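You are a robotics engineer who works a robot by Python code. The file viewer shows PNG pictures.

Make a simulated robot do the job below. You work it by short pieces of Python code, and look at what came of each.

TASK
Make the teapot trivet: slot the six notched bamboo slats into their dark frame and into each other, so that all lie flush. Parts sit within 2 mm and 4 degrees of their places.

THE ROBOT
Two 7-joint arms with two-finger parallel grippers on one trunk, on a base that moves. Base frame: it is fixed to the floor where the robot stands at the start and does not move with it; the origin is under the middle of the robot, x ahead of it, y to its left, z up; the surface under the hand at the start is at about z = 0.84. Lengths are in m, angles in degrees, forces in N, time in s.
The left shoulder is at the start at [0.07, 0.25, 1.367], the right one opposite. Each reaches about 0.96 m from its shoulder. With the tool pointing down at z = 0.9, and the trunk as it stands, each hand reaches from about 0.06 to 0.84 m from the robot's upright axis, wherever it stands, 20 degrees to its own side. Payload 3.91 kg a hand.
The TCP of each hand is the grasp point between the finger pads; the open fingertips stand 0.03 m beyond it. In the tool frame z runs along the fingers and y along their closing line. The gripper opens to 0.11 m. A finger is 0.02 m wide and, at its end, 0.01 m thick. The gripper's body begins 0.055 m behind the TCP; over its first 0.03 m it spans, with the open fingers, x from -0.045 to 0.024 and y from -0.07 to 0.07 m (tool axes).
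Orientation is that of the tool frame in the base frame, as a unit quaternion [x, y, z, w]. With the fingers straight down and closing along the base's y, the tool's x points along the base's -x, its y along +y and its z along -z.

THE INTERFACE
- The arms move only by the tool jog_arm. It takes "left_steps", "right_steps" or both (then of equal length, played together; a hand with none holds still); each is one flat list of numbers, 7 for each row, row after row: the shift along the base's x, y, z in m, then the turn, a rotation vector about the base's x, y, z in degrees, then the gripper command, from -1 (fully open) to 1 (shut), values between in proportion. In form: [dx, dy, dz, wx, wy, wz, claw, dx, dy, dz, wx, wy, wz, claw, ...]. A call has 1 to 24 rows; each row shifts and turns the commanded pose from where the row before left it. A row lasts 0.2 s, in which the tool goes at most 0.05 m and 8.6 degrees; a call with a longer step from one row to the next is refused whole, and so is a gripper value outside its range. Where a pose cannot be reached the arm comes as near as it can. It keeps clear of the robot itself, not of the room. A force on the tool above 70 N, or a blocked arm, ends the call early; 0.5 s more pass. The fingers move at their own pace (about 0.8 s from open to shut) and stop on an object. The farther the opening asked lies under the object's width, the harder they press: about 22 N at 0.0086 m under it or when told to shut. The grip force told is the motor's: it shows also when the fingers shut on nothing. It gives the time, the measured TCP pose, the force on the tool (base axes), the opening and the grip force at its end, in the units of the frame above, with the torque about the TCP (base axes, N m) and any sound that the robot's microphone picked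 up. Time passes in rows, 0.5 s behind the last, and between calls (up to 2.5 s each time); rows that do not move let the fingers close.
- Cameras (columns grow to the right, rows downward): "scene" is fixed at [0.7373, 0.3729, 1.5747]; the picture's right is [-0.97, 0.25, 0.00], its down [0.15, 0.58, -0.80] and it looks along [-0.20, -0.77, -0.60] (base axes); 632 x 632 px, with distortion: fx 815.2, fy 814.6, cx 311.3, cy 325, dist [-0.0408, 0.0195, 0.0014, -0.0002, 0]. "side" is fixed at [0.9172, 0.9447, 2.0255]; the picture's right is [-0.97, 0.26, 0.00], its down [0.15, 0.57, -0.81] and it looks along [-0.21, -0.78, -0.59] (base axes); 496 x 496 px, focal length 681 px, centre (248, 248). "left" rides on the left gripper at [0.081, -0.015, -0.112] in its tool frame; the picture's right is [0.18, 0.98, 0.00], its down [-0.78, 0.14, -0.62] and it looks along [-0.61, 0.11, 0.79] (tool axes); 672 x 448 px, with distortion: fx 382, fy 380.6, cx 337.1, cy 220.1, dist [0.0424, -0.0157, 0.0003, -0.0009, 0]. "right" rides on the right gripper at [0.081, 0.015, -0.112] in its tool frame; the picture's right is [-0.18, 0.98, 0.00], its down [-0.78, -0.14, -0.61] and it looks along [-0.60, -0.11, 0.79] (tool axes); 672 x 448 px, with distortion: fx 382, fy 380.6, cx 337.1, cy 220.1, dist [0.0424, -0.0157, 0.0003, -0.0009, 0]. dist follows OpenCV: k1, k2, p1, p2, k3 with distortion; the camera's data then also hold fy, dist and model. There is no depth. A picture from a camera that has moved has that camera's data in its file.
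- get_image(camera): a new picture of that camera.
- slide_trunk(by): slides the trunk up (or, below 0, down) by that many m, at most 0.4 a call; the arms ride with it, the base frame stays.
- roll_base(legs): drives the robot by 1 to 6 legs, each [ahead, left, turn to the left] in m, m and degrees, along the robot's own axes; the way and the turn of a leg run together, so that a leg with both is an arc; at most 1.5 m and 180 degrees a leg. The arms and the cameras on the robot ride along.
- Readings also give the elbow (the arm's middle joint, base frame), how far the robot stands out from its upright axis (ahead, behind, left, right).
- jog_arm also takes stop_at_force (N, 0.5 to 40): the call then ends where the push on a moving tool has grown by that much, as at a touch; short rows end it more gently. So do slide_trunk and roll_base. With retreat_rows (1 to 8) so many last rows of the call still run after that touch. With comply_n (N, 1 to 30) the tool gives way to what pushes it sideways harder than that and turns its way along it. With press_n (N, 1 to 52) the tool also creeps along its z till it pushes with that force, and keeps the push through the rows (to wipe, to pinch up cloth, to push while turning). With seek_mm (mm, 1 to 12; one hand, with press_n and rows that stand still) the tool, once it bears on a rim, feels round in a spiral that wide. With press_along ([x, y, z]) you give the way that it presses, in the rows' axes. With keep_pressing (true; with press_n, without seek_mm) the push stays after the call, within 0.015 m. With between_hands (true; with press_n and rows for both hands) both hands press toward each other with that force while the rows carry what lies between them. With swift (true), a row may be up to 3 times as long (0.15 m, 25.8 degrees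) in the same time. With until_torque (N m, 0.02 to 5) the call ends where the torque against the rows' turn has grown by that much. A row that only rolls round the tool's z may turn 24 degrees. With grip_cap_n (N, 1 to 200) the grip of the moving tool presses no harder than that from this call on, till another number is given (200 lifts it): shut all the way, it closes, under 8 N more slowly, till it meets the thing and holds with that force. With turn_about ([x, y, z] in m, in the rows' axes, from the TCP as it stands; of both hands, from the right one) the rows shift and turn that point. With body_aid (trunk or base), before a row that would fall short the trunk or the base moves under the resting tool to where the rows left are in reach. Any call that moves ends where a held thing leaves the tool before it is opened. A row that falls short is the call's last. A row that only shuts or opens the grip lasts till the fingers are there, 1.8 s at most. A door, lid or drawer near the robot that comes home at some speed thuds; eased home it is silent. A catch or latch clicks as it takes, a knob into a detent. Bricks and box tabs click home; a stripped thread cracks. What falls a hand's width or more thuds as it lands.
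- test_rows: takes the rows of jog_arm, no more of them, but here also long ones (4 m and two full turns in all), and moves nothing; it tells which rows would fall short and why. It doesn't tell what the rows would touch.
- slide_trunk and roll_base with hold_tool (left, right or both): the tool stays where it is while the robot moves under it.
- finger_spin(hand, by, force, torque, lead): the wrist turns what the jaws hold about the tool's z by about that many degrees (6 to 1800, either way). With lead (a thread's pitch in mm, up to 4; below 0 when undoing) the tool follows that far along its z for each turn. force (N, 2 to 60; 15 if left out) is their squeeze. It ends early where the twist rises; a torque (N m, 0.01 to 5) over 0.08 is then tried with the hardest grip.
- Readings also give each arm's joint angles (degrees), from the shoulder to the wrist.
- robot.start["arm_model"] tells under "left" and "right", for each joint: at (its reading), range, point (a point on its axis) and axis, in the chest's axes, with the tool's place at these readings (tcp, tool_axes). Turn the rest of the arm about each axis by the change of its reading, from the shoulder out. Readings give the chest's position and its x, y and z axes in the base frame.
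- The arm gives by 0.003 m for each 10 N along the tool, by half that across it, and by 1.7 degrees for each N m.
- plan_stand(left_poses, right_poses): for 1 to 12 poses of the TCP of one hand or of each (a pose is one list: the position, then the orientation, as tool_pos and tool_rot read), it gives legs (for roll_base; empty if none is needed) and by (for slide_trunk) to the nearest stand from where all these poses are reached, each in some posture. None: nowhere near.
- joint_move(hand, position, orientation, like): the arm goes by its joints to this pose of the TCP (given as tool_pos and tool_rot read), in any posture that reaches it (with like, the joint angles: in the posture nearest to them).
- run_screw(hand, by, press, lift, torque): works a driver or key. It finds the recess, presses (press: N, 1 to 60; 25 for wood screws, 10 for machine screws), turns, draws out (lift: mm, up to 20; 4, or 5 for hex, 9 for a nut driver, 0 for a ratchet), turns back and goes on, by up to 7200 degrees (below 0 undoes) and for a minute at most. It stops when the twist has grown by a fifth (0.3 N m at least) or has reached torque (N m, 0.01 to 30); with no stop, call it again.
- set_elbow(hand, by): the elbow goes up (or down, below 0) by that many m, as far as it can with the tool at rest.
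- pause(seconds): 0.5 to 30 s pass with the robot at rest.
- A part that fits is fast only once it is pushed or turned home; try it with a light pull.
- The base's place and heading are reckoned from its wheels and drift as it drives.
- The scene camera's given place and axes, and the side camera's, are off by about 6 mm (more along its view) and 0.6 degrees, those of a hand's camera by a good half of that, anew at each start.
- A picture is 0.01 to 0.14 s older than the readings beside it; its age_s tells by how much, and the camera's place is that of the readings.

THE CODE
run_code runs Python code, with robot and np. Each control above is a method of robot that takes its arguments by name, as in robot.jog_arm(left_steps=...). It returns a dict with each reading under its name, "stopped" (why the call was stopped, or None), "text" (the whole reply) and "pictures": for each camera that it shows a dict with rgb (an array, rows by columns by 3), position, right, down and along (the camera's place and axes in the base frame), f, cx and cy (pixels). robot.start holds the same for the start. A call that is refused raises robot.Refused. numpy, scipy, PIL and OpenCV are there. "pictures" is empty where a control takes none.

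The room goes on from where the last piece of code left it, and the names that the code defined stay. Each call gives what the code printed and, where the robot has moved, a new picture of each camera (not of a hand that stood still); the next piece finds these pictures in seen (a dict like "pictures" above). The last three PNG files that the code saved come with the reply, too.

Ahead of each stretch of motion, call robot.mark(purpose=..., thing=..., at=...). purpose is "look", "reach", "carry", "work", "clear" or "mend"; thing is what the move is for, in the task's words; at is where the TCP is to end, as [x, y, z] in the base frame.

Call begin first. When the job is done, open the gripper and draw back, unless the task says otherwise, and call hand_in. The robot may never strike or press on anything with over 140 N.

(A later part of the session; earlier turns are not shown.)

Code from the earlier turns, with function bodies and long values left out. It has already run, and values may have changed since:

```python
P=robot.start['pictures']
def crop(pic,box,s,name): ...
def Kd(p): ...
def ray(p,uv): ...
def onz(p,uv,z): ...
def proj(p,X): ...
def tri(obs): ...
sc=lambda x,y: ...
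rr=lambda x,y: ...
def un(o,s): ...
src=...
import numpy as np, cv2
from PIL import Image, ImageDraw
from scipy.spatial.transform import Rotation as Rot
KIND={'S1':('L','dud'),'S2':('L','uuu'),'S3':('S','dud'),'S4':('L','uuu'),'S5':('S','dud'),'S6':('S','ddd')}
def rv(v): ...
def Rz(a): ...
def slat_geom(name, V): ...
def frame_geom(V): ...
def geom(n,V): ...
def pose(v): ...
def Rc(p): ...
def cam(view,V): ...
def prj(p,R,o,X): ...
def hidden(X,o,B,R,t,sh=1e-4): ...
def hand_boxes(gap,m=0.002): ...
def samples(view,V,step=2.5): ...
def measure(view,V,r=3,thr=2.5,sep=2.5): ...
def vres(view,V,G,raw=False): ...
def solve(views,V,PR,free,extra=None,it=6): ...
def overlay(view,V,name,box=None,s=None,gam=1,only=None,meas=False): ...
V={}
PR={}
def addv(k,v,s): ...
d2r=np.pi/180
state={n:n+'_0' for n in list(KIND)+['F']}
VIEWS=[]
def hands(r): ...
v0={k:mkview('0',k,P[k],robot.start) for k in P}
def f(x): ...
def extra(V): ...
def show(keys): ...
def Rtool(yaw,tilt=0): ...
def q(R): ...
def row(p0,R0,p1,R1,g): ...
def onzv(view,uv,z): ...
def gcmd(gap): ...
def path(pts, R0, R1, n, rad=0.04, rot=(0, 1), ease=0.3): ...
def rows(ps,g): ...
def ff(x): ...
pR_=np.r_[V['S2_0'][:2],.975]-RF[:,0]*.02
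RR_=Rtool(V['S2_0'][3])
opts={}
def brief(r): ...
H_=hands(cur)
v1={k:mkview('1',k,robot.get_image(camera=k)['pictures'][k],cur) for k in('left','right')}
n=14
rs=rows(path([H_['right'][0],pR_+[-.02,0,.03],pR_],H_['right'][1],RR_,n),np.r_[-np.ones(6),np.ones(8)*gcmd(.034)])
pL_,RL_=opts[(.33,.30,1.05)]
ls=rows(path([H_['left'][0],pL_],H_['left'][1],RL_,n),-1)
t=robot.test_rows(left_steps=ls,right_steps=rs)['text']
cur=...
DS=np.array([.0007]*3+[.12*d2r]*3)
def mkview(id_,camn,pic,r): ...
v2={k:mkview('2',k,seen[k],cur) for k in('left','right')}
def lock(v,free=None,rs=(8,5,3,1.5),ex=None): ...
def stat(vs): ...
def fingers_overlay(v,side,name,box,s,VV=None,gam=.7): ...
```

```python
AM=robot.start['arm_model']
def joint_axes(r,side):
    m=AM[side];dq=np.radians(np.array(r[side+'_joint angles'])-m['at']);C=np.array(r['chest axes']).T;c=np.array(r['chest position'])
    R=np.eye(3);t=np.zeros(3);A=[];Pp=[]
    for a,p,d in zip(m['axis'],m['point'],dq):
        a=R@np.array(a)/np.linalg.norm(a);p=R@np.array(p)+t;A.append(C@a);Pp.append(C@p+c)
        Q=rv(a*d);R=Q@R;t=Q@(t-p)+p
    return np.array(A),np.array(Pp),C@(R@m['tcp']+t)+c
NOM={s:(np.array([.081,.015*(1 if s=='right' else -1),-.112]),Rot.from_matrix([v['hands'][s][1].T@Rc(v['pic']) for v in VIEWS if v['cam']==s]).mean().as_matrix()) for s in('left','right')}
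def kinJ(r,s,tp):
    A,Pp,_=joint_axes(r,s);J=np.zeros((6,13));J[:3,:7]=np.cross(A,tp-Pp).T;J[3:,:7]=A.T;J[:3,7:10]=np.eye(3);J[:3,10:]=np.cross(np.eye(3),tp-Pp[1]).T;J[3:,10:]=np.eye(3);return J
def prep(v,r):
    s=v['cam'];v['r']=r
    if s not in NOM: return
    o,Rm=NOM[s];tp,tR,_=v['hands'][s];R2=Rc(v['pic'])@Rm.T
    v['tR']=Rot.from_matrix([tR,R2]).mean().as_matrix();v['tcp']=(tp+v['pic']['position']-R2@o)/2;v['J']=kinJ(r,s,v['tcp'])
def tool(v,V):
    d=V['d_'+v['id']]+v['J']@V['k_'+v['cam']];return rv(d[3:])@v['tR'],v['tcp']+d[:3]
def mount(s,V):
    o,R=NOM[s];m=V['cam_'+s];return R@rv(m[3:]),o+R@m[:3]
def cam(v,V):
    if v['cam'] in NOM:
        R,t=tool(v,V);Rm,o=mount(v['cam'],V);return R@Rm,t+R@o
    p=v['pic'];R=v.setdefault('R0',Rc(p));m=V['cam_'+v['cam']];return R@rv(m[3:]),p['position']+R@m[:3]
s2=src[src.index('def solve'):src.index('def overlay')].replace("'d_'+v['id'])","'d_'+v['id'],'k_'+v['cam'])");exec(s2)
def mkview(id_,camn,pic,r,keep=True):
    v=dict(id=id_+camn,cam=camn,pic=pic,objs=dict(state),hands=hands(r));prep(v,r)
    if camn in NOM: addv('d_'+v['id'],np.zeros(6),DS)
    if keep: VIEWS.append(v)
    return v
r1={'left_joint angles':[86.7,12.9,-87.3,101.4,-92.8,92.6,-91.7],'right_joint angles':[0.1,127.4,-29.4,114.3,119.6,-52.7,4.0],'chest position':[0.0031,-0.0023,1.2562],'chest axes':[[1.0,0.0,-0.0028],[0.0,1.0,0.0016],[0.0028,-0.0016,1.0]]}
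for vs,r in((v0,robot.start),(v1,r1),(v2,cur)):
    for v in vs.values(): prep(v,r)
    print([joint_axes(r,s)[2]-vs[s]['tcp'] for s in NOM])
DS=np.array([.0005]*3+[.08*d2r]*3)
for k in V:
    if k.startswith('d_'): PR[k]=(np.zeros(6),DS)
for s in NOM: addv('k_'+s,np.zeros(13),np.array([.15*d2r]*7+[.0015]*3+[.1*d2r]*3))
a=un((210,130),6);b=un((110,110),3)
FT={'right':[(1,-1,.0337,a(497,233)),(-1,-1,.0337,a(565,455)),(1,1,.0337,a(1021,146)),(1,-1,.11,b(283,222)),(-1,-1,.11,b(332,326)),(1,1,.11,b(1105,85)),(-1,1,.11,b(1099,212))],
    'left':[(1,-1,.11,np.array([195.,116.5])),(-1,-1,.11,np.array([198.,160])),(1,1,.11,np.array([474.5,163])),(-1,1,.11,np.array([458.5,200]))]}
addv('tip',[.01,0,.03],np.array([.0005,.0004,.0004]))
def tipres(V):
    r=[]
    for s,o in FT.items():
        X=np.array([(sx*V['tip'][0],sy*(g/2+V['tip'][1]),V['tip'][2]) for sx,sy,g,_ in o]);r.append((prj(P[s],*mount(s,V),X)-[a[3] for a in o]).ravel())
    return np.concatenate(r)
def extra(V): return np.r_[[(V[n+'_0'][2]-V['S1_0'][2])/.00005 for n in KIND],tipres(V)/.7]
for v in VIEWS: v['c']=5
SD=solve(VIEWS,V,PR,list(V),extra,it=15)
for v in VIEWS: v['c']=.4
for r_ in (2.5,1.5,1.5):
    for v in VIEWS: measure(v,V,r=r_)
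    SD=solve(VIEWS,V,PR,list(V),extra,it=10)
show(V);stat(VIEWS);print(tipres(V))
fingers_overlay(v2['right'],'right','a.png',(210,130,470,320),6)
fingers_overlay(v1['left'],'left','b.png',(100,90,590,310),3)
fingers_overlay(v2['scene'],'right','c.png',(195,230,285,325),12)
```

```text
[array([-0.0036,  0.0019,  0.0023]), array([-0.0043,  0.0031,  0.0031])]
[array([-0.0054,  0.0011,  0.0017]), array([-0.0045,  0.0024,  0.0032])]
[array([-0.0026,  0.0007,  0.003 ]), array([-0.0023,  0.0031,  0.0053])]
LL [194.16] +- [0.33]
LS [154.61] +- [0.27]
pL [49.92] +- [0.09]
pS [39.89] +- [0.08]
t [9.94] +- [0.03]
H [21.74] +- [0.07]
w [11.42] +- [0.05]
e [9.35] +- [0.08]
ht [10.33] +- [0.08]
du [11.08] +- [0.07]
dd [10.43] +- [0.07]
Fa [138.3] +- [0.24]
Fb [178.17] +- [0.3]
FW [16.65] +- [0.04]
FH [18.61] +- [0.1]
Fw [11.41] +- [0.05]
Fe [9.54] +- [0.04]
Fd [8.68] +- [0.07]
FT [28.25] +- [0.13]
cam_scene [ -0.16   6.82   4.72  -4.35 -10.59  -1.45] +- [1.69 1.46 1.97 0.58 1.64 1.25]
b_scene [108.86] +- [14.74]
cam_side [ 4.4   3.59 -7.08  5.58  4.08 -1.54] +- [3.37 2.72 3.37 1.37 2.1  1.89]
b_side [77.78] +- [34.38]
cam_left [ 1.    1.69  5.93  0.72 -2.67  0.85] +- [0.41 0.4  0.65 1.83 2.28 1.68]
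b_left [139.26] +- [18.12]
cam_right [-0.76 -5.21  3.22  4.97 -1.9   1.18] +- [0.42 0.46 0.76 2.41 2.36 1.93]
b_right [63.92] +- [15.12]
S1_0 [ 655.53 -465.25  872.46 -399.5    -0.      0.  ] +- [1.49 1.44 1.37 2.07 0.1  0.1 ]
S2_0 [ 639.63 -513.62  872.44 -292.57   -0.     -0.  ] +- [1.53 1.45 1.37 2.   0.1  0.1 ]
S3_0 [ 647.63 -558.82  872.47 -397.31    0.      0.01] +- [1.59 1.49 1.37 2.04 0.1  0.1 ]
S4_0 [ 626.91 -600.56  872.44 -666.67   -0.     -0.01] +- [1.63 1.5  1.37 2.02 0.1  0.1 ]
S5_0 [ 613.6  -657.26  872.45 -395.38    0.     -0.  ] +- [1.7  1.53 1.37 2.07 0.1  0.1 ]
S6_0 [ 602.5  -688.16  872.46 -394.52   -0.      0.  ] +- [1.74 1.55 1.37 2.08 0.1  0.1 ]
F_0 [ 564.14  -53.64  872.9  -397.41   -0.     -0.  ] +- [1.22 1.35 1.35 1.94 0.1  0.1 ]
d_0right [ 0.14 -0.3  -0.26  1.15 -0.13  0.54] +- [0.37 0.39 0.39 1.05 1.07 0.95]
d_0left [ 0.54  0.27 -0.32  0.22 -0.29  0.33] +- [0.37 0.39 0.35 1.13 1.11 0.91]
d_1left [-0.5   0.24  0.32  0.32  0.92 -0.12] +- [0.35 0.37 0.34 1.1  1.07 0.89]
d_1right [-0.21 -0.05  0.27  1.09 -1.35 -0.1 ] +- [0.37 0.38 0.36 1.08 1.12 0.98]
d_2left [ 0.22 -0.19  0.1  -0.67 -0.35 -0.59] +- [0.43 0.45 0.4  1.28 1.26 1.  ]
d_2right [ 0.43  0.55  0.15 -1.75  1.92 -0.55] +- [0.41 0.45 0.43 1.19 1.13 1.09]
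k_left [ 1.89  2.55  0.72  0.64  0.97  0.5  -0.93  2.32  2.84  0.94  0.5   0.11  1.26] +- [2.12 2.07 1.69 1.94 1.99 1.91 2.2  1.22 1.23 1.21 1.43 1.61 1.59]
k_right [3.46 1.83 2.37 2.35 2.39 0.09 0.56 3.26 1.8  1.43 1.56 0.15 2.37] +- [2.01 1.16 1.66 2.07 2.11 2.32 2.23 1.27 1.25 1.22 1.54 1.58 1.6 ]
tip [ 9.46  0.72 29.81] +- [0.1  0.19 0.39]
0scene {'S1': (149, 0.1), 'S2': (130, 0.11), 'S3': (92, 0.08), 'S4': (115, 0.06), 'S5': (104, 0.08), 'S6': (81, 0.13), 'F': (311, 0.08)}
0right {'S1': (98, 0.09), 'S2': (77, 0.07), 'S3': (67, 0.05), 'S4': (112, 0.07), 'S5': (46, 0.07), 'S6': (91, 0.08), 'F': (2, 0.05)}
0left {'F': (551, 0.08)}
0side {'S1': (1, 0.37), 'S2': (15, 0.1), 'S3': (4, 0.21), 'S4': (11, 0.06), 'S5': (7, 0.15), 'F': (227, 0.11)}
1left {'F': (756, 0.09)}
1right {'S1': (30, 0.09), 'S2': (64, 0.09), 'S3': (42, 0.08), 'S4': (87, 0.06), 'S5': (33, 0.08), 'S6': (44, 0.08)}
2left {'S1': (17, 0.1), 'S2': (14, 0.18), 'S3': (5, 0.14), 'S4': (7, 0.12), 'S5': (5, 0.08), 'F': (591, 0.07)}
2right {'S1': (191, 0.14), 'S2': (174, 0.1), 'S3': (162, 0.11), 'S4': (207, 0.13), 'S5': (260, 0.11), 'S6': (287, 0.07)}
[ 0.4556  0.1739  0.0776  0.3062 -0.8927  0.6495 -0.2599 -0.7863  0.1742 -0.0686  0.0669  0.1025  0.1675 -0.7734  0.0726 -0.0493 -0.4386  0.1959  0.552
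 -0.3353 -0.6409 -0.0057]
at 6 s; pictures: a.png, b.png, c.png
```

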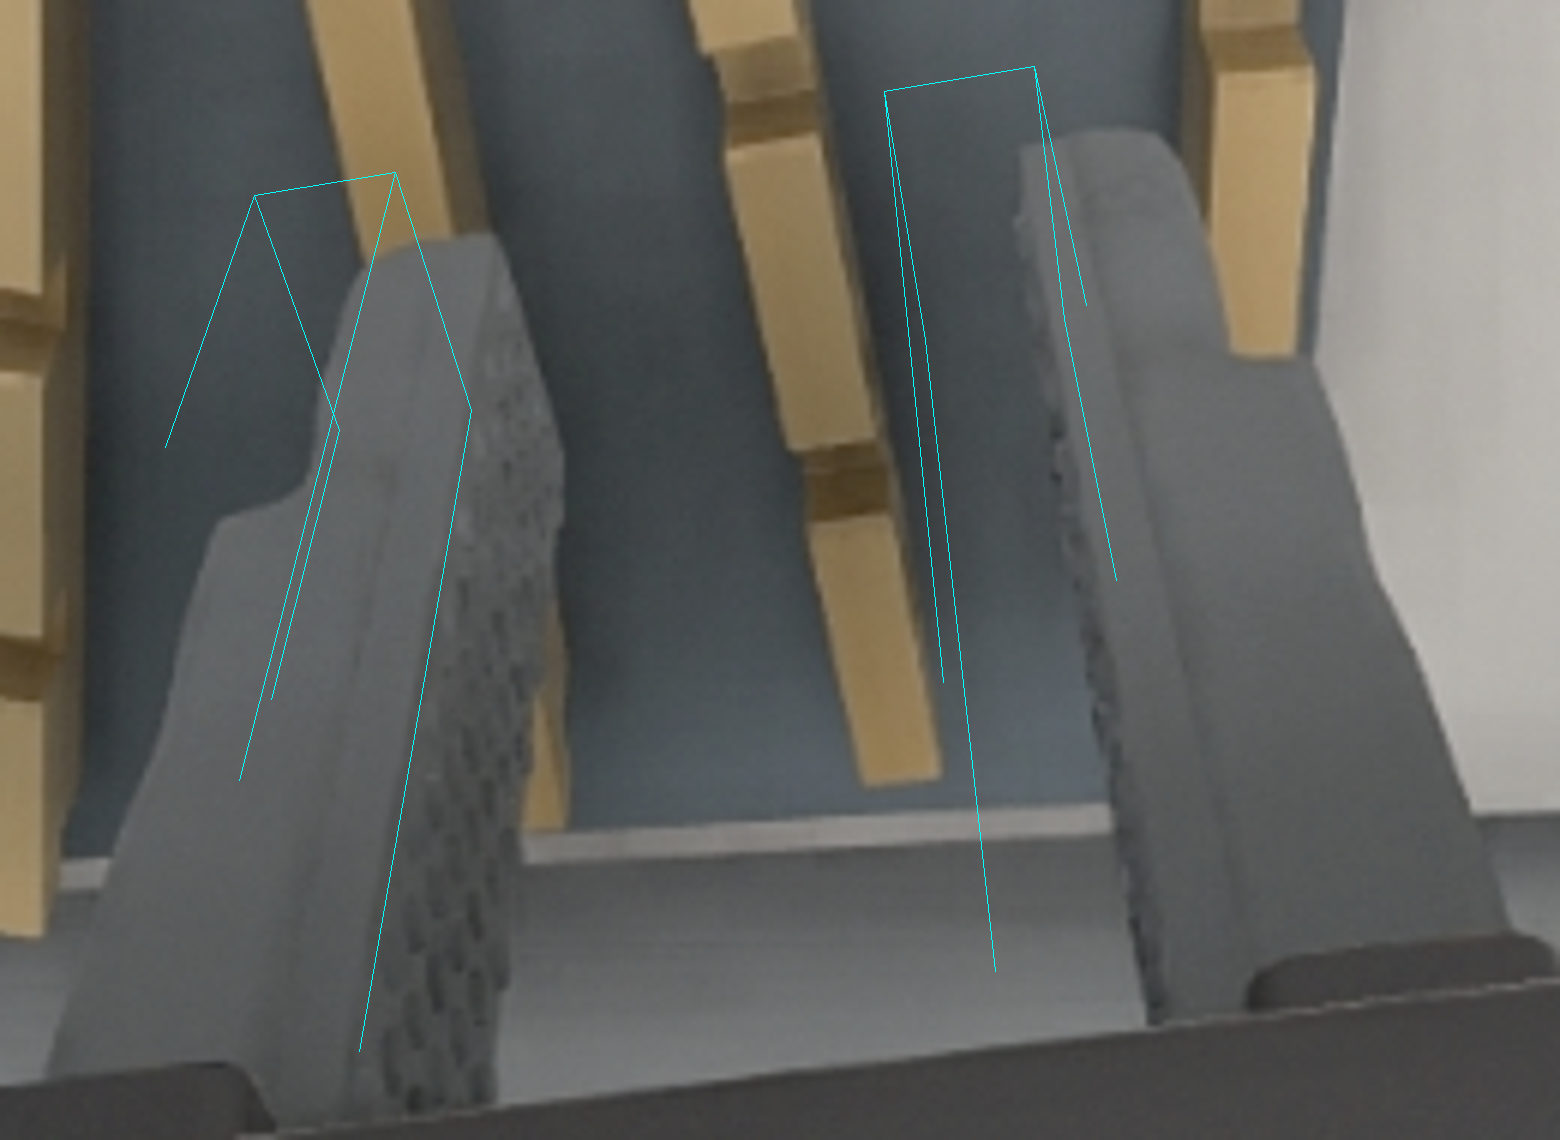

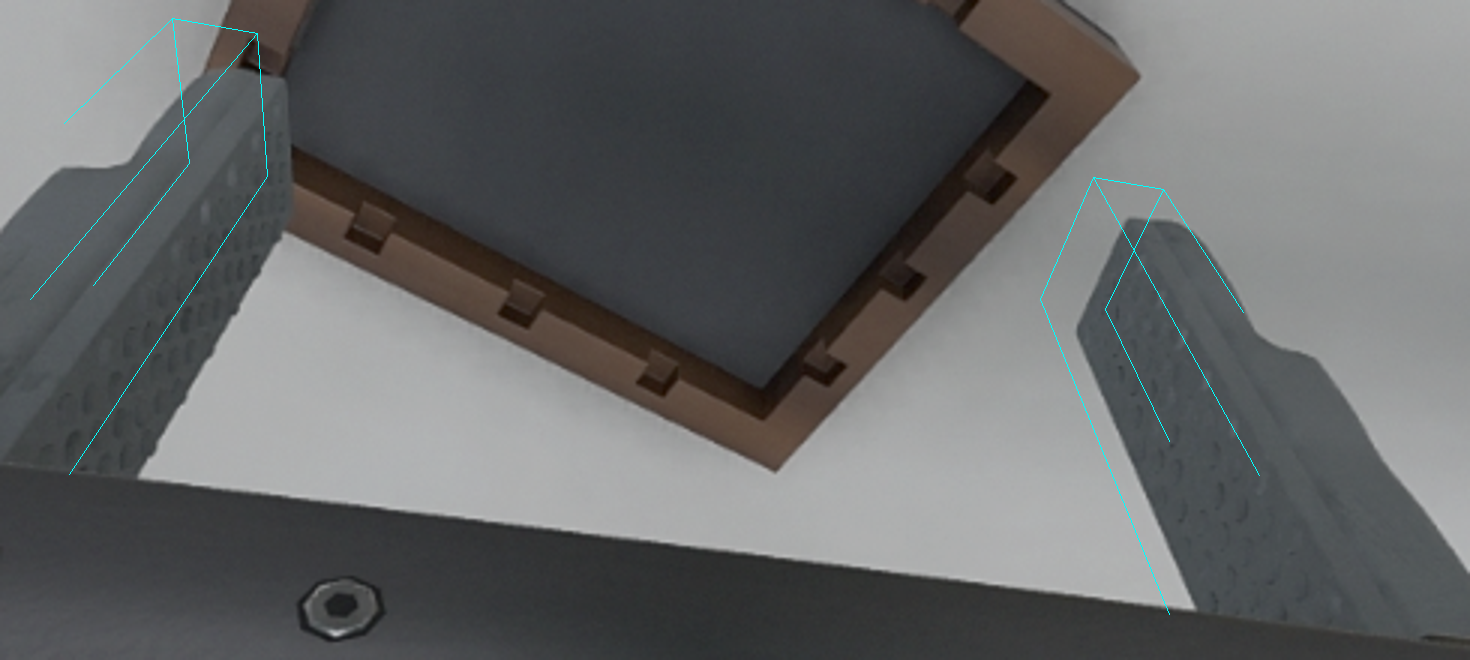

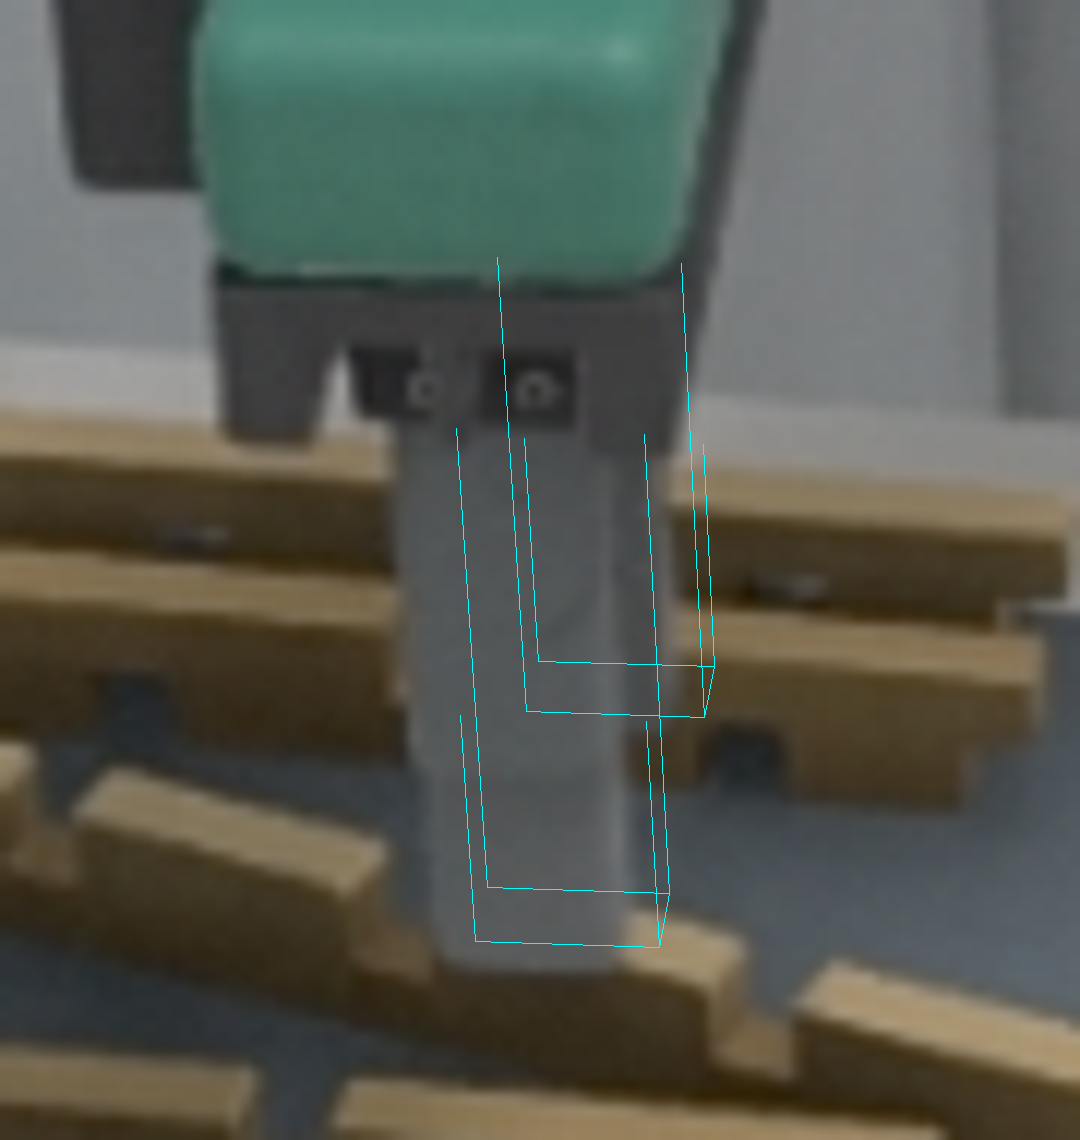

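```python
def hand_pose(v,side,V):
    if v['cam']==side: R,t=tool(v,V)
    elif side in v.get('link',{}): R,t=tool(v['link'][side],V)
    else:
        tp,tR,_=v['hands'][side];d=kinJ(v['r'],side,tp)@V['k_'+side];R,t=rv(d[3:])@tR,tp+d[:3]
    return t,R,v['hands'][side][2]
s3=src[src.index('def samples'):src.index('def measure')].replace("for side,(tp,tR,gap) in view['hands'].items():","for side in view['hands']:\n            tp,tR,gap=hand_pose(view,side,V)");exec(s3)
def hand_boxes(gap,m=0.0012):
    g=gap/2;B=[]
    for x,y,z in((.0105,.011,.0305),(.012,.017,.007),(.016,.024,-.042)):
        B+=[((-x-m,g-m,-.06),(x+m,g+y+m,z+m)),((-x-m,-g-y-m,-.06),(x+m,-g+m,z+m))]
    return np.array(B+[((-.047,-.072,-.3),(.022,.072,-.055+m))])
def fingers_overlay(v,side,name,box,s,gam=.7):
    R,o=cam(v,V);tp,tR,gap=hand_pose(v,side,V)
    im=Image.fromarray((255*(v['pic']['rgb']/255.)**gam).astype(np.uint8)).crop(box);im=im.resize((im.width*s,im.height*s),Image.BICUBIC);d=ImageDraw.Draw(im)
    for sg in(-1,1):
        y=sg*gap/2;y2=y+sg*.01
        for L in ([(-.01,y,-.03),(-.01,y,.03),(.01,y,.03),(.01,y,-.03)],[(.01,y,.03),(.01,y2,.03),(.01,y2,0)],[(.01,y2,.03),(-.01,y2,.03),(-.01,y2,0)]):
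            u=(prj(v['pic'],R,o,np.array(L)@tR.T+tp)-box[:2]+.5)*s-.5;d.line([tuple(a) for a in u],fill=(0,255,255))
    im.save(name)
v2['scene']['link']={'right':v2['right']}
for r_ in (1.5,1.5):
    for v in VIEWS: measure(v,V,r=r_)
    SD=solve(VIEWS,V,PR,list(V),extra,it=10)
fingers_overlay(v2['right'],'right','a.png',(210,130,470,320),4)
fingers_overlay(v2['scene'],'right','c.png',(195,230,285,325),8)
R,t=tool(v2['right'],V);print(t,t-v2['right']['tcp'],np.degrees(Rot.from_matrix(R@Rtool(V['S2_0'][3]).T).as_rotvec()));show(['S2_0','F_0','cam_right'])
# per-slat notch offsets
import copy
W=copy.deepcopy(V)
for n in KIND: W['n'+n]=np.zeros(3);PR['n'+n]=(np.zeros(3),np.ones(3)*.002)
solve(VIEWS,W,PR,['n'+n for n in KIND]+[n+'_0' for n in KIND],extra)
for n in KIND: print(n,W['n'+n]*1000)
```

```text
[ 0.6212 -0.5018  0.9776] [0.0058 0.0071 0.0034] [-0.2264 -0.3416 -0.0302]
S2_0 [ 639.88 -513.3   872.49 -292.35   -0.     -0.01] +- [1.52 1.45 1.36 1.98 0.1  0.1 ]
F_0 [ 564.27  -53.31  873.01 -397.15   -0.      0.  ] +- [1.22 1.35 1.35 1.92 0.1  0.1 ]
cam_right [-0.77 -5.23  3.25  4.84 -1.84  1.27] +- [0.41 0.46 0.76 2.39 2.33 1.92]
S1 [ 0.2323 -0.1476  0.0878]
S2 [-0.3626 -0.3352 -0.2717]
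S3 [-0.223  -0.3253 -0.3853]
S4 [-0.1309 -0.0516 -0.2206]
S5 [ 0.012  -0.2077 -0.0561]
S6 [0.1743 0.0965 0.1165]
at 6 s; pictures: a.png, c.png
```

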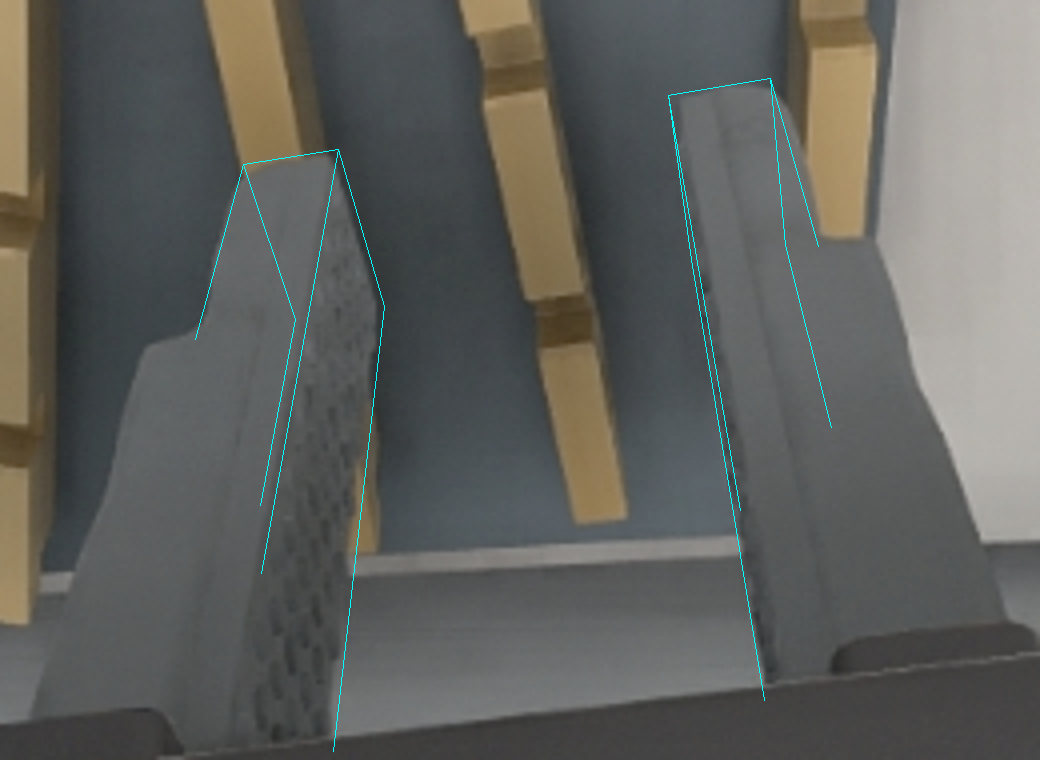

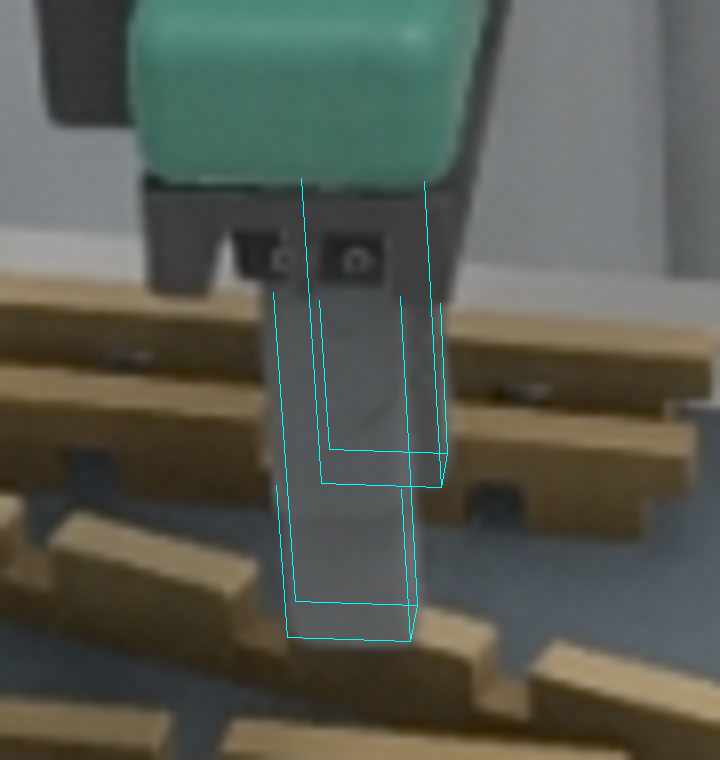

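```python
cnt=[3];LOG=[]
def jog(rs,**k):
    global cur
    cur=robot.jog_arm(right_steps=rs,**k);LOG.append((rs,k,cur));brief(cur)
    ex=[l for l in cur['text'].split('\n') if not l.startswith(('clock','left','right_','right joints','trunk','robot x','stands','chest'))]
    if ex: print('  >>',ex)
    return cur
def snap(cams=('right',),keep=True):
    id_=str(cnt[0]);cnt[0]+=1
    vs={k:mkview(id_,k,robot.get_image(camera=k)['pictures'][k],cur,keep) for k in cams}
    for v in vs.values(): v['link']={s:vs[s] for s in NOM if s in vs}
    return vs
def locate(v,rs=(8,5,3,1.5,1.5)):
    k='d_'+v['id'];PR[k]=(np.zeros(6),DS*4);sd=lock(v,rs=rs);PR[k]=(np.zeros(6),DS);print('d',np.round(V[k]*1000,2),'+-',np.round(sd[k]*1000,2));stat([v]);return tool(v,V)
def grasp_pose(n,dx=0,depth=.0175):
    R,t=pose(V[state[n]]);return t+R@[dx,0,0]+[0,0,.03-depth],Rtool(V[state[n]][3])
def err(t,R,tg,Rg):
    Y=Rg@np.diag([-1.,1,-1]);return np.round(Y.T@(t-tg)*1000,2),np.round(Y.T@np.degrees(Rot.from_matrix(R@Rg.T).as_rotvec()),2)
R,t=tool(v2['right'],V);tg,Rg=grasp_pose('S2')
jog(rows(path([t,tg+[0,0,.04],tg],R,Rg,7,rot=(0,.6)),gcmd(.026)))
vs=snap();R,t=locate(vs['right']);print(err(t,R,tg,Rg));overlay(vs['right'],V,'a.png',box=(0,0,672,340),s=2)
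```

```text
None | t 7.3 pos [0.632, -0.517, 0.9106] rot [0.148, 0.989, 0.001, -0.003] F [-0.4, 0.8, 0.6] T [0.0, 0.01, 0.01] gap 0.0257 0.1 J [-65.9, 146.5, 3.5, 73.9, 154.3, -40.1, 7.5] {}
  >> ['right hand out of reach, approached as far as the arm can: row 5 (row 5: joint 1, 2 at its end (1 is at the shoulder); short by 0.008 m and 0.0 degrees)']
d [-0.48 -0.91 -0.77 -2.71  1.38 -0.27] +- [0.03 0.01 0.03 0.18 0.41 0.13]
3right {'S1': (278, 0.23), 'S2': (308, 0.13), 'S3': (174, 0.11), 'S4': (394, 0.14), 'S5': (293, 0.15), 'S6': (185, 0.08)}
(array([-2.59,  1.14, 27.71]), array([ 0.23,  0.3 , -0.05]))
at 7 s; pictures: scene, right, side, a.png
```

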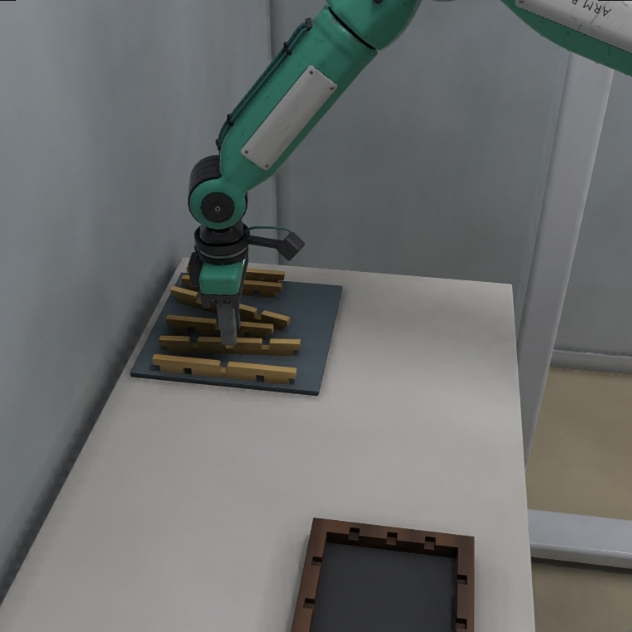

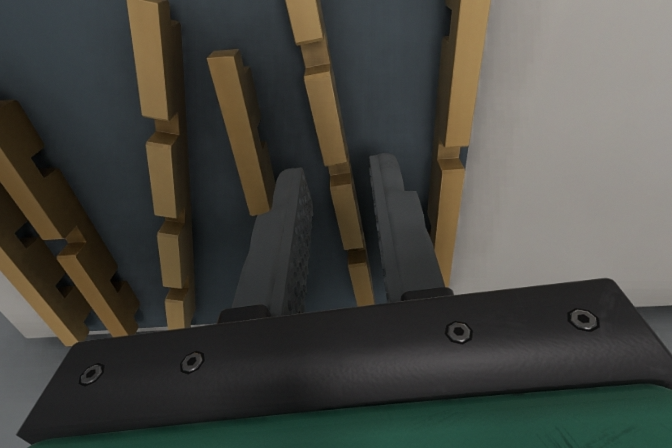

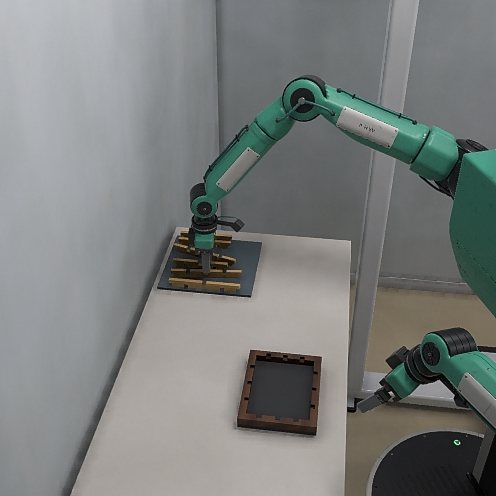

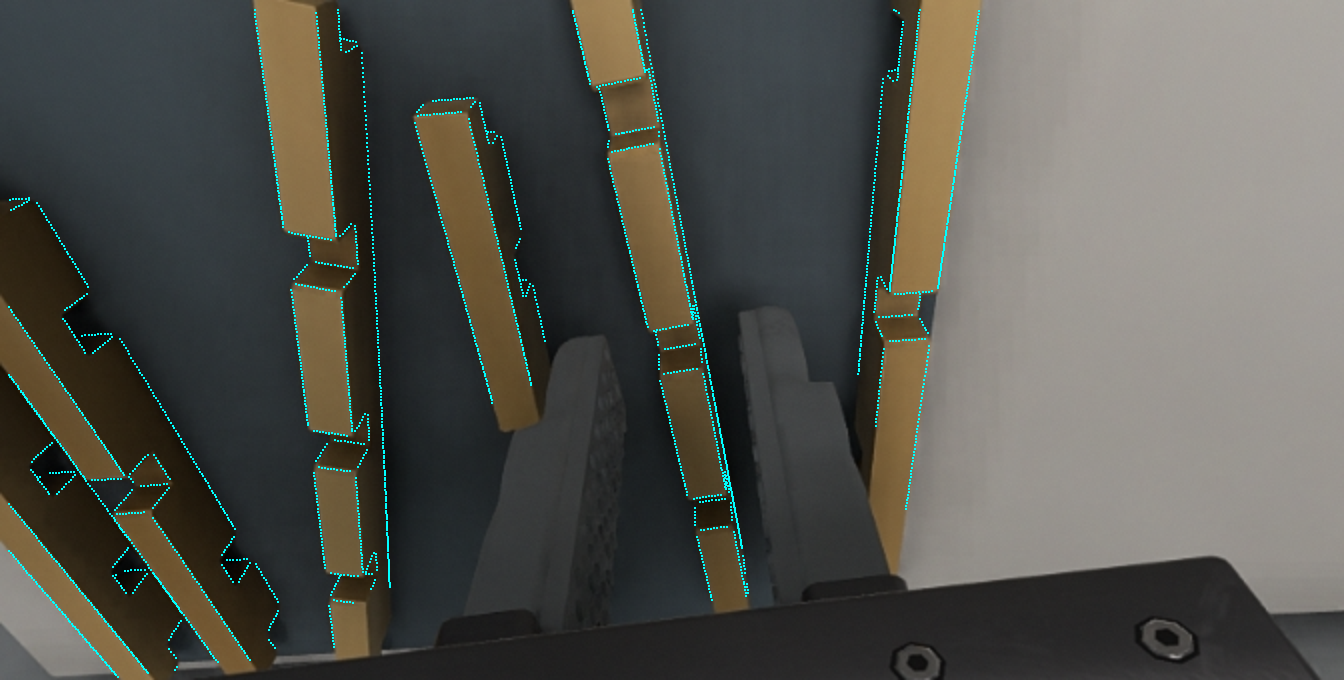

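```python
print(cur['text'])
v3=vs
p0,R0,_=hands(cur)['right']
def test(ps,g=.5):
    out=[]
    for (a,A),(b,B) in zip(ps,ps[1:]): out+=row(np.array(a),A,b,B,g)
    return robot.test_rows(right_steps=out)['text']
yF=V['F_0'][3]
for via in (None,[.45,-.45,1.0],[.40,-.48,1.0],[.36,-.5,1.0]):
    for ya in (yF+np.pi/2,yF):
        ps=[(p0,R0),(p0+[0,0,.06],R0)]+([(via,R0)] if via else [])+[([.56,-.06,.96],Rtool(ya)),([.56,-.06,.885],Rtool(ya))]
        print(via,round(ya,2),test(ps))
crop(seen['side'],(330,0,496,496),3,'a.png');crop(seen['scene'],(480,0,632,632),2,'b.png');crop(v2['left']['pic'],(0,0,250,130),5,'c.png')
```

```text
clock: 7.3
left_tool_pos: [0.4189, 0.1486, 1.051]
left_tool_rot: [0.471, 0.839, -0.133, 0.238]
left_force: [-0.2, -0.1, 0.1]
left_ft_torque: [0.03, 0.0, -0.03]
left_finger_gap: 0.1098
left_gripper_force: 0.2
left_joint angles: [80.6, 61.8, -88.7, 140.9, -110.7, 59.6, -156.2]
left_elbow: [0.2751, 0.5943, 1.2245]
right_tool_pos: [0.632, -0.517, 0.9106]
right_tool_rot: [0.148, 0.989, 0.001, -0.003]
right_force: [-0.4, 0.8, 0.6]
right_ft_torque: [0.0, 0.01, 0.01]
right_finger_gap: 0.0257
right_gripper_force: 0.1
right_joint angles: [-65.9, 146.5, 3.5, 73.9, 154.3, -40.1, 7.5]
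right_elbow: [0.3845, -0.4696, 1.3741]
right hand out of reach, approached as far as the arm can: row 5 (row 5: joint 1, 2 at its end (1 is at the shoulder); short by 0.008 m and 0.0 degrees)
right joints allow a turn about the tool's z of: [160.0, -180.0]
trunk travel left (down, up): [-0.692, 0.248]
robot x, y, heading: [0.0007, 0.0024, 0.2]
stands out: [0.688, 0.29, 0.661, 0.579]
chest position: [0.0051, 0.001, 1.256]
chest axes: [[1.0, -0.0002, -0.0038], [0.0002, 1.0, -0.0003], [0.0038, 0.0003, 1.0]]
None 1.17 right hand would fall short: row 2, 3 (row 2: joint 1, 2 at its end (1 is at the shoulder); short by 0.182 m and 33.0 degrees; another posture of the arm reaches the last pose; with body_aid the robot looks for a place from which the rows are in reach)
None -0.4 right hand would fall short: row 2, 3 (row 2: joint 1, 2 at its end (1 is at the shoulder); short by 0.182 m and 3.0 degrees; another posture of the arm reaches the last pose; with body_aid the robot looks for a place from which the rows are in reach)
[0.45, -0.45, 1.0] 1.17 right hand would fall short: row 3, 4 (row 3: joint 1, 2 at its end (1 is at the shoulder); short by 0.133 m and 27.0 degrees; another posture of the arm reaches the last pose; with body_aid the robot looks for a place from which the rows are in reach)
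[0.45, -0.45, 1.0] -0.4 right hand would fall short: row 3, 4 (row 3: joint 1, 2 at its end (1 is at the shoulder); short by 0.134 m and 2.0 degrees; another posture of the arm reaches the last pose; with body_aid the robot looks for a place from which the rows are in reach)
[0.4, -0.48, 1.0] 1.17 right hand would fall short: row 3, 4 (row 3: joint 1, 2 at its end (1 is at the shoulder); short by 0.133 m and 25.0 degrees; another posture of the arm reaches the last pose; with body_aid the robot looks for a place from which the rows are in reach)
[0.4, -0.48, 1.0] -0.4 right hand would fall short: row 3, 4 (row 3: joint 1, 2 at its end (1 is at the shoulder); short by 0.133 m and 2.0 degrees; another posture of the arm reaches the last pose; with body_aid the robot looks for a place from which the rows are in reach)
[0.36, -0.5, 1.0] 1.17 right hand would fall short: row 3, 4 (row 3: joint 1, 2 at its end (1 is at the shoulder); short by 0.132 m and 23.0 degrees; another posture of the arm reaches the last pose; with body_aid the robot looks for a place from which the rows are in reach)
[0.36, -0.5, 1.0] -0.4 right hand would fall short: row 3, 4 (row 3: joint 1, 2 at its end (1 is at the shoulder); short by 0.132 m and 1.0 degrees; another posture of the arm reaches the last pose; with body_aid the robot looks for a place from which the rows are in reach)
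at 7 s; pictures: scene, side, a.png, b.png, c.png
```

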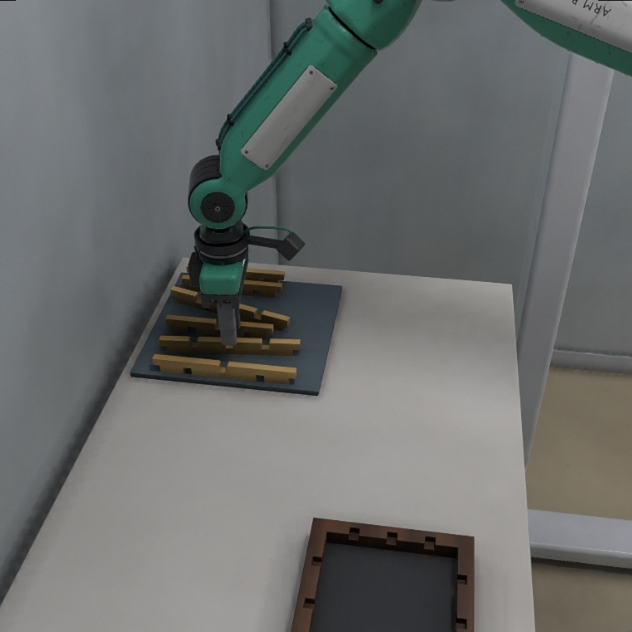

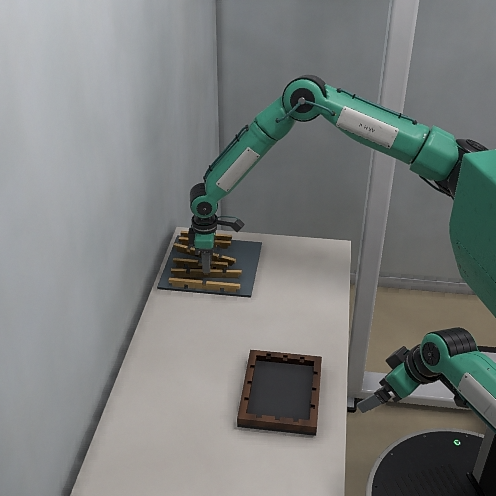

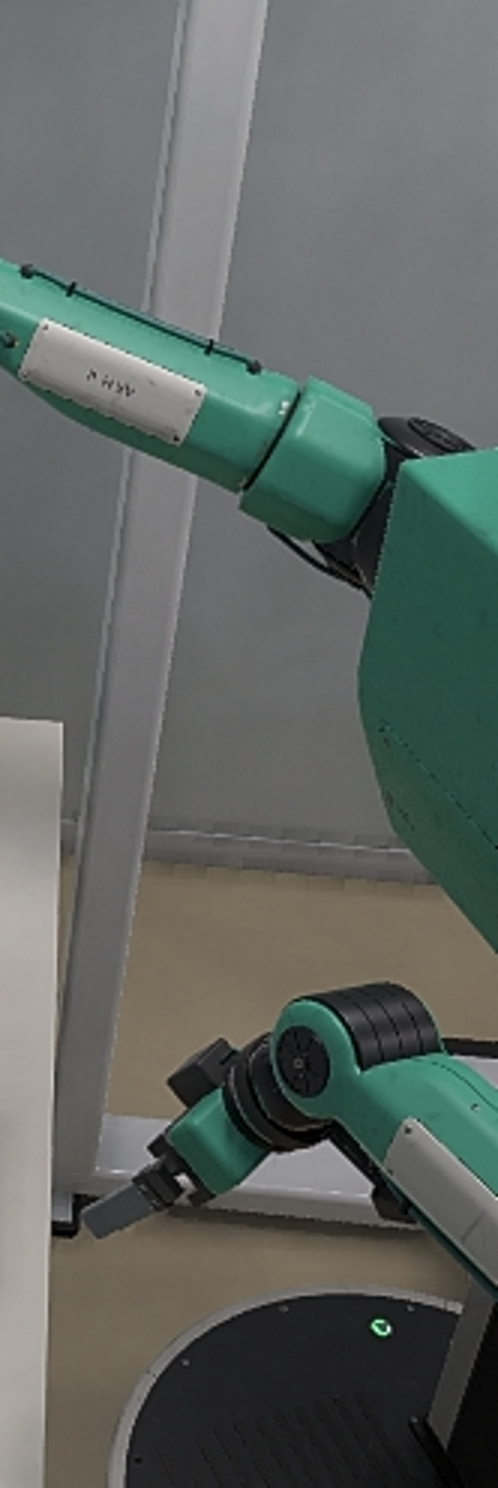

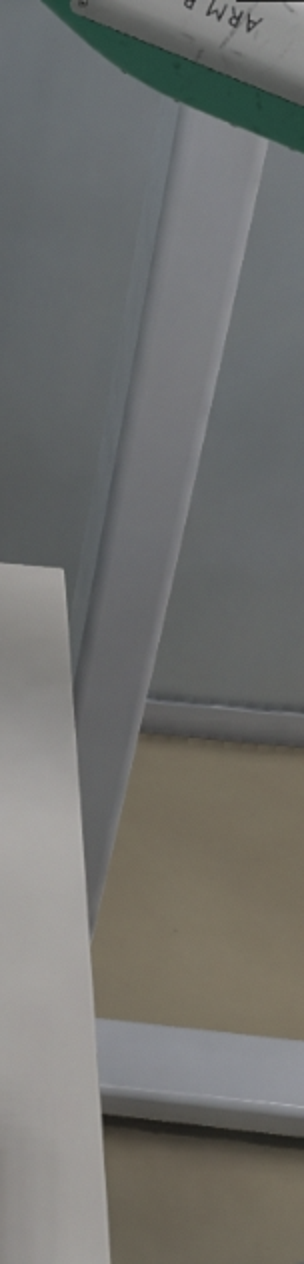

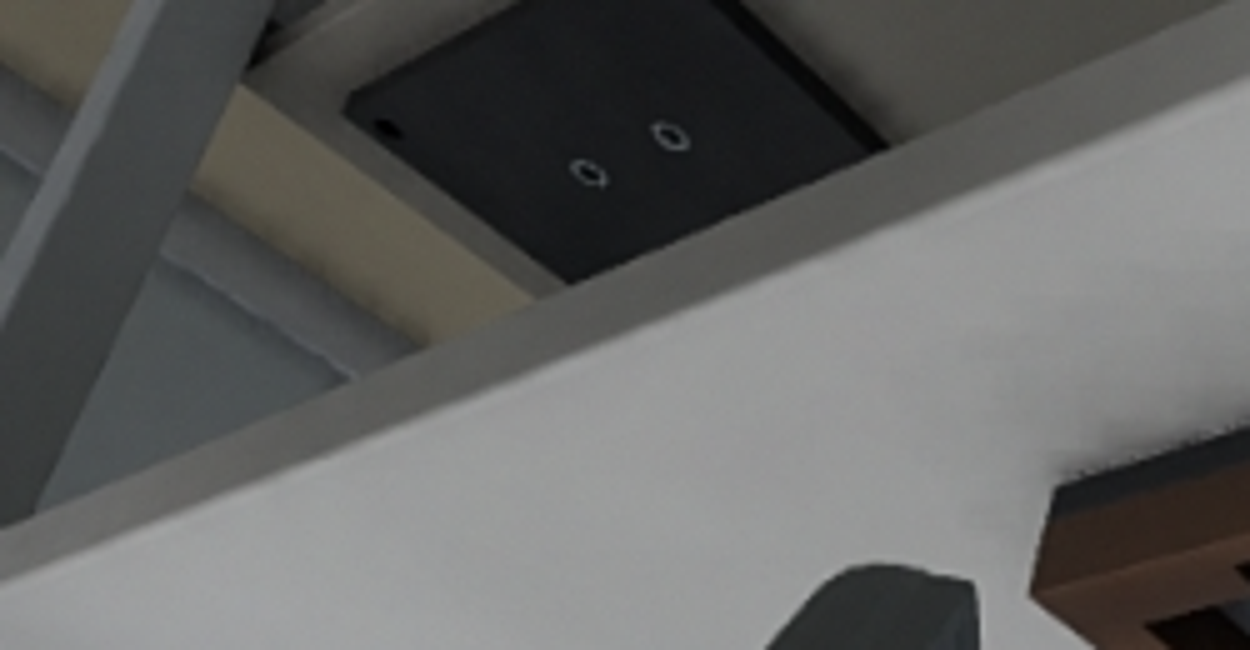

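```python
RF,tF=pose(V['F_0'])
def rayv(view,uv):
    R,o=cam(view,V);p=dict(view['pic']);p.update(position=o,right=R[:,0],down=R[:,1],along=R[:,2]);return o,ray(p,uv)
a=un((330,0),3);b=un((480,0),2);c=un((0,0),5)
for nm,v,uv in(('side L',v0['side'],[a(185,10),a(100,730)]),('side R',v0['side'],[a(266,10),a(163,730)]),('scene L',v0['scene'],[b(178,120),b(105,520)]),('scene R',v0['scene'],[b(262,170),b(183,520)]),
               ('left +u',v2['left'],[c(230,100),c(45,490)]),('left mid',v2['left'],[c(170,20),c(10,330)]),('left -u',v2['left'],[c(135,15),c(10,255)])):
    o,d=rayv(v,uv);o=o@RF;d=d@RF
    print(nm,[(vv,np.round(o[0]+d[:,0]/d[:,1]*(vv-o[1]),3)) for vv in(-.5,-.6,-.7,-.8)])
for z in (0,.05,.08,.11):
    print(z,onzv(v0['side'],[a(200,1122),a(200,1180),a(200,1205)],z)@RF[:,1],onzv(v0['scene'],[b(200,1028),b(200,1092),b(200,1122)],z)@RF[:,1])
print(onzv(v0['side'],[a(300,875)],0)@RF)
for e in([0.0894,-0.5754,1.6],[.07,-.65,1.25]): print(np.array(e)@RF)
im=(255*(seen['side']['rgb']/255.)**1.0).astype(np.uint8);crop(im,(300,0,496,300),4,'a.png')
```

```text
side L [(-0.5, array([0.357, 0.352])), (-0.6, array([0.35 , 0.345])), (-0.7, array([0.343, 0.338])), (-0.8, array([0.336, 0.331]))]
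side R [(-0.5, array([0.292, 0.289])), (-0.6, array([0.282, 0.279])), (-0.7, array([0.271, 0.268])), (-0.8, array([0.261, 0.257]))]
scene L [(-0.5, array([0.363, 0.363])), (-0.6, array([0.347, 0.347])), (-0.7, array([0.332, 0.332])), (-0.8, array([0.317, 0.317]))]
scene R [(-0.5, array([0.301, 0.303])), (-0.6, array([0.28 , 0.283])), (-0.7, array([0.259, 0.262])), (-0.8, array([0.239, 0.241]))]
left +u [(-0.5, array([0.464, 0.464])), (-0.6, array([0.491, 0.491])), (-0.7, array([0.519, 0.519])), (-0.8, array([0.547, 0.547]))]
left mid [(-0.5, array([0.437, 0.435])), (-0.6, array([0.461, 0.46 ])), (-0.7, array([0.486, 0.484])), (-0.8, array([0.511, 0.509]))]
left -u [(-0.5, array([0.427, 0.426])), (-0.6, array([0.451, 0.449])), (-0.7, array([0.474, 0.473])), (-0.8, array([0.498, 0.496]))]
0 [-0.7646 -0.66   -0.6168] [-0.7559 -0.6577 -0.6141]
0.05 [-0.7153 -0.6133 -0.5712] [-0.7117 -0.6166 -0.5744]
0.08 [-0.6857 -0.5853 -0.5438] [-0.6851 -0.5919 -0.5506]
0.11 [-0.6561 -0.5572 -0.5164] [-0.6586 -0.5673 -0.5268]
[[-0.0387 -1.3161 -0.    ]]
[ 0.305 -0.496  1.6  ]
[ 0.316  -0.5723  1.25  ]
at 7 s; pictures: a.png
```

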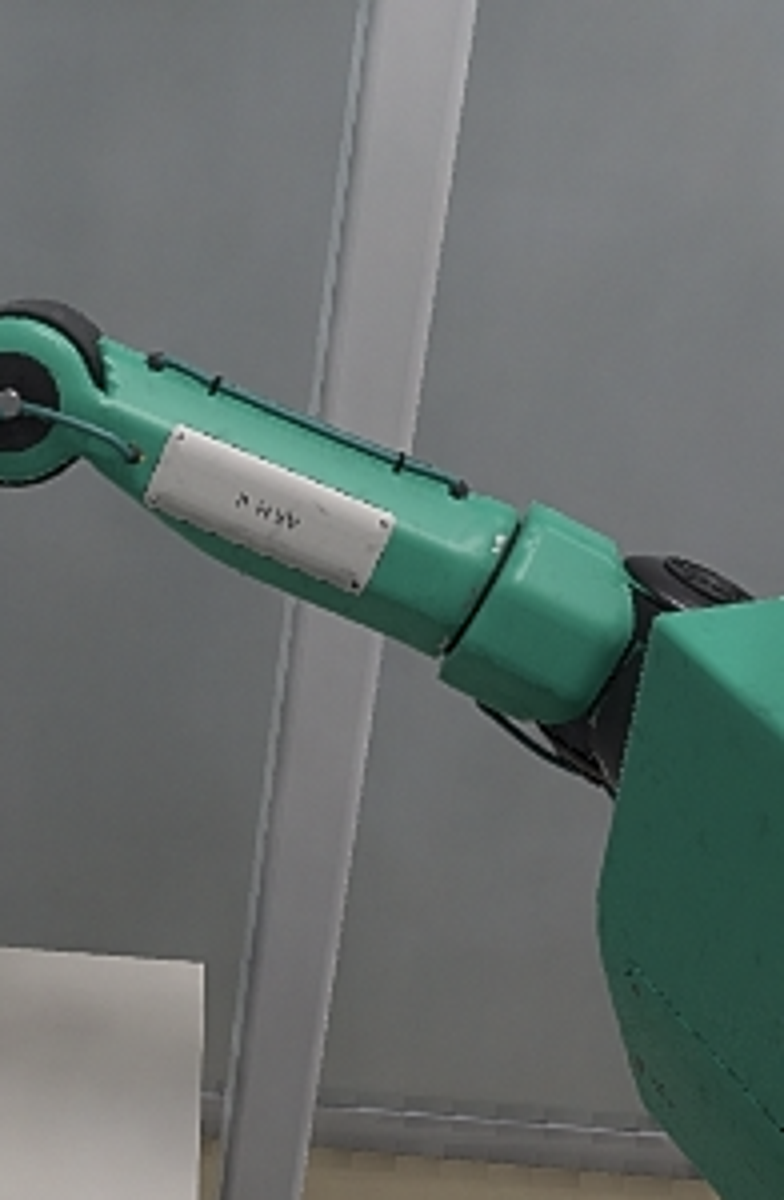

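```python
from scipy.optimize import minimize
def fk(side,qd,C,c):
    m=AM[side];dq=np.radians(np.array(qd)-m['at']);R=np.eye(3);t=np.zeros(3);Pp=[]
    for a,p,d in zip(m['axis'],m['point'],dq):
        a=R@np.array(a)/np.linalg.norm(a);p=R@np.array(p)+t;Pp.append(C@p+c);Q=cv2.Rodrigues(a*d)[0];R=Q@R;t=Q@(t-p)+p
    return C@(R@m['tcp']+t)+c,C@R@np.array(m['tool_axes']).T,np.array(Pp)
def best(side,p,Rg,C,c,q0):
    rg=np.array(AM[side]['range']).copy()
    def eq(x):
        t,R,_=fk(side,x[:7]*57.3,C,c);return np.r_[(t-p)*3,cv2.Rodrigues(R@Rg.T)[0].ravel()]
    s=minimize(lambda x:-x[7]+.01*np.sum((x[:7]-np.array(q0)/57.3)**2),np.r_[np.array(q0)/57.3,0],method='SLSQP',constraints=[dict(type='eq',fun=eq),dict(type='ineq',fun=lambda x:np.r_[x[:7]-rg[:,0]/57.3-x[7],rg[:,1]/57.3-x[:7]-x[7]])],options=dict(maxiter=60))
    return (s.x[7]*57.3 if np.abs(eq(s.x)).max()<1e-3 else -99),s.x[:7]*57.3
T=[(np.r_[V[n+'_0'][:2]-.006,.883],Rtool(V[n+'_0'][3])) for n in('S1','S6')]+[(tF+RF@[x,y,.015]-.004,Rtool(yF+a)) for x,y,a in((.04,0,np.pi/2),(-.04,0,np.pi/2),(0,.05,0))]
q0=cur['right_joint angles']
for hd in (0,15,25,35):
    for z in (1.256,1.16,1.08,1.0):
        print(hd,z,[round(best('right',p,R,Rz(hd*d2r),np.array([.005,0,z]),q0)[0]) for p,R in T])
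```

```text
0 1.256 [-5, -12, -17, -18, -22]
0 1.16 [5, 3, -12, -13, -17]
0 1.08 [11, 13, -9, -10, -15]
0 1.0 [15, 20, -8, -8, -14]
15 1.256 [7, 8, -6, -7, -10]
15 1.16 [25, 48, 2, 0, -3]
15 1.08 [37, 42, 6, 5, 1]
15 1.0 [36, 36, 9, 8, 3]
25 1.256 [54, 46, 2, 0, -3]
25 1.16 [47, 41, 11, 9, 6]
25 1.08 [41, 38, 18, 16, 11]
25 1.0 [35, 33, 21, 19, 15]
35 1.256 [41, 30, 9, -21, 5]
35 1.16 [34, 32, 23, 13, 16]
35 1.08 [31, 26, 22, 11, 22]
35 1.0 [29, 25, 23, 12, 23]
at 7 s; pictures: none, as the robot has not moved
```

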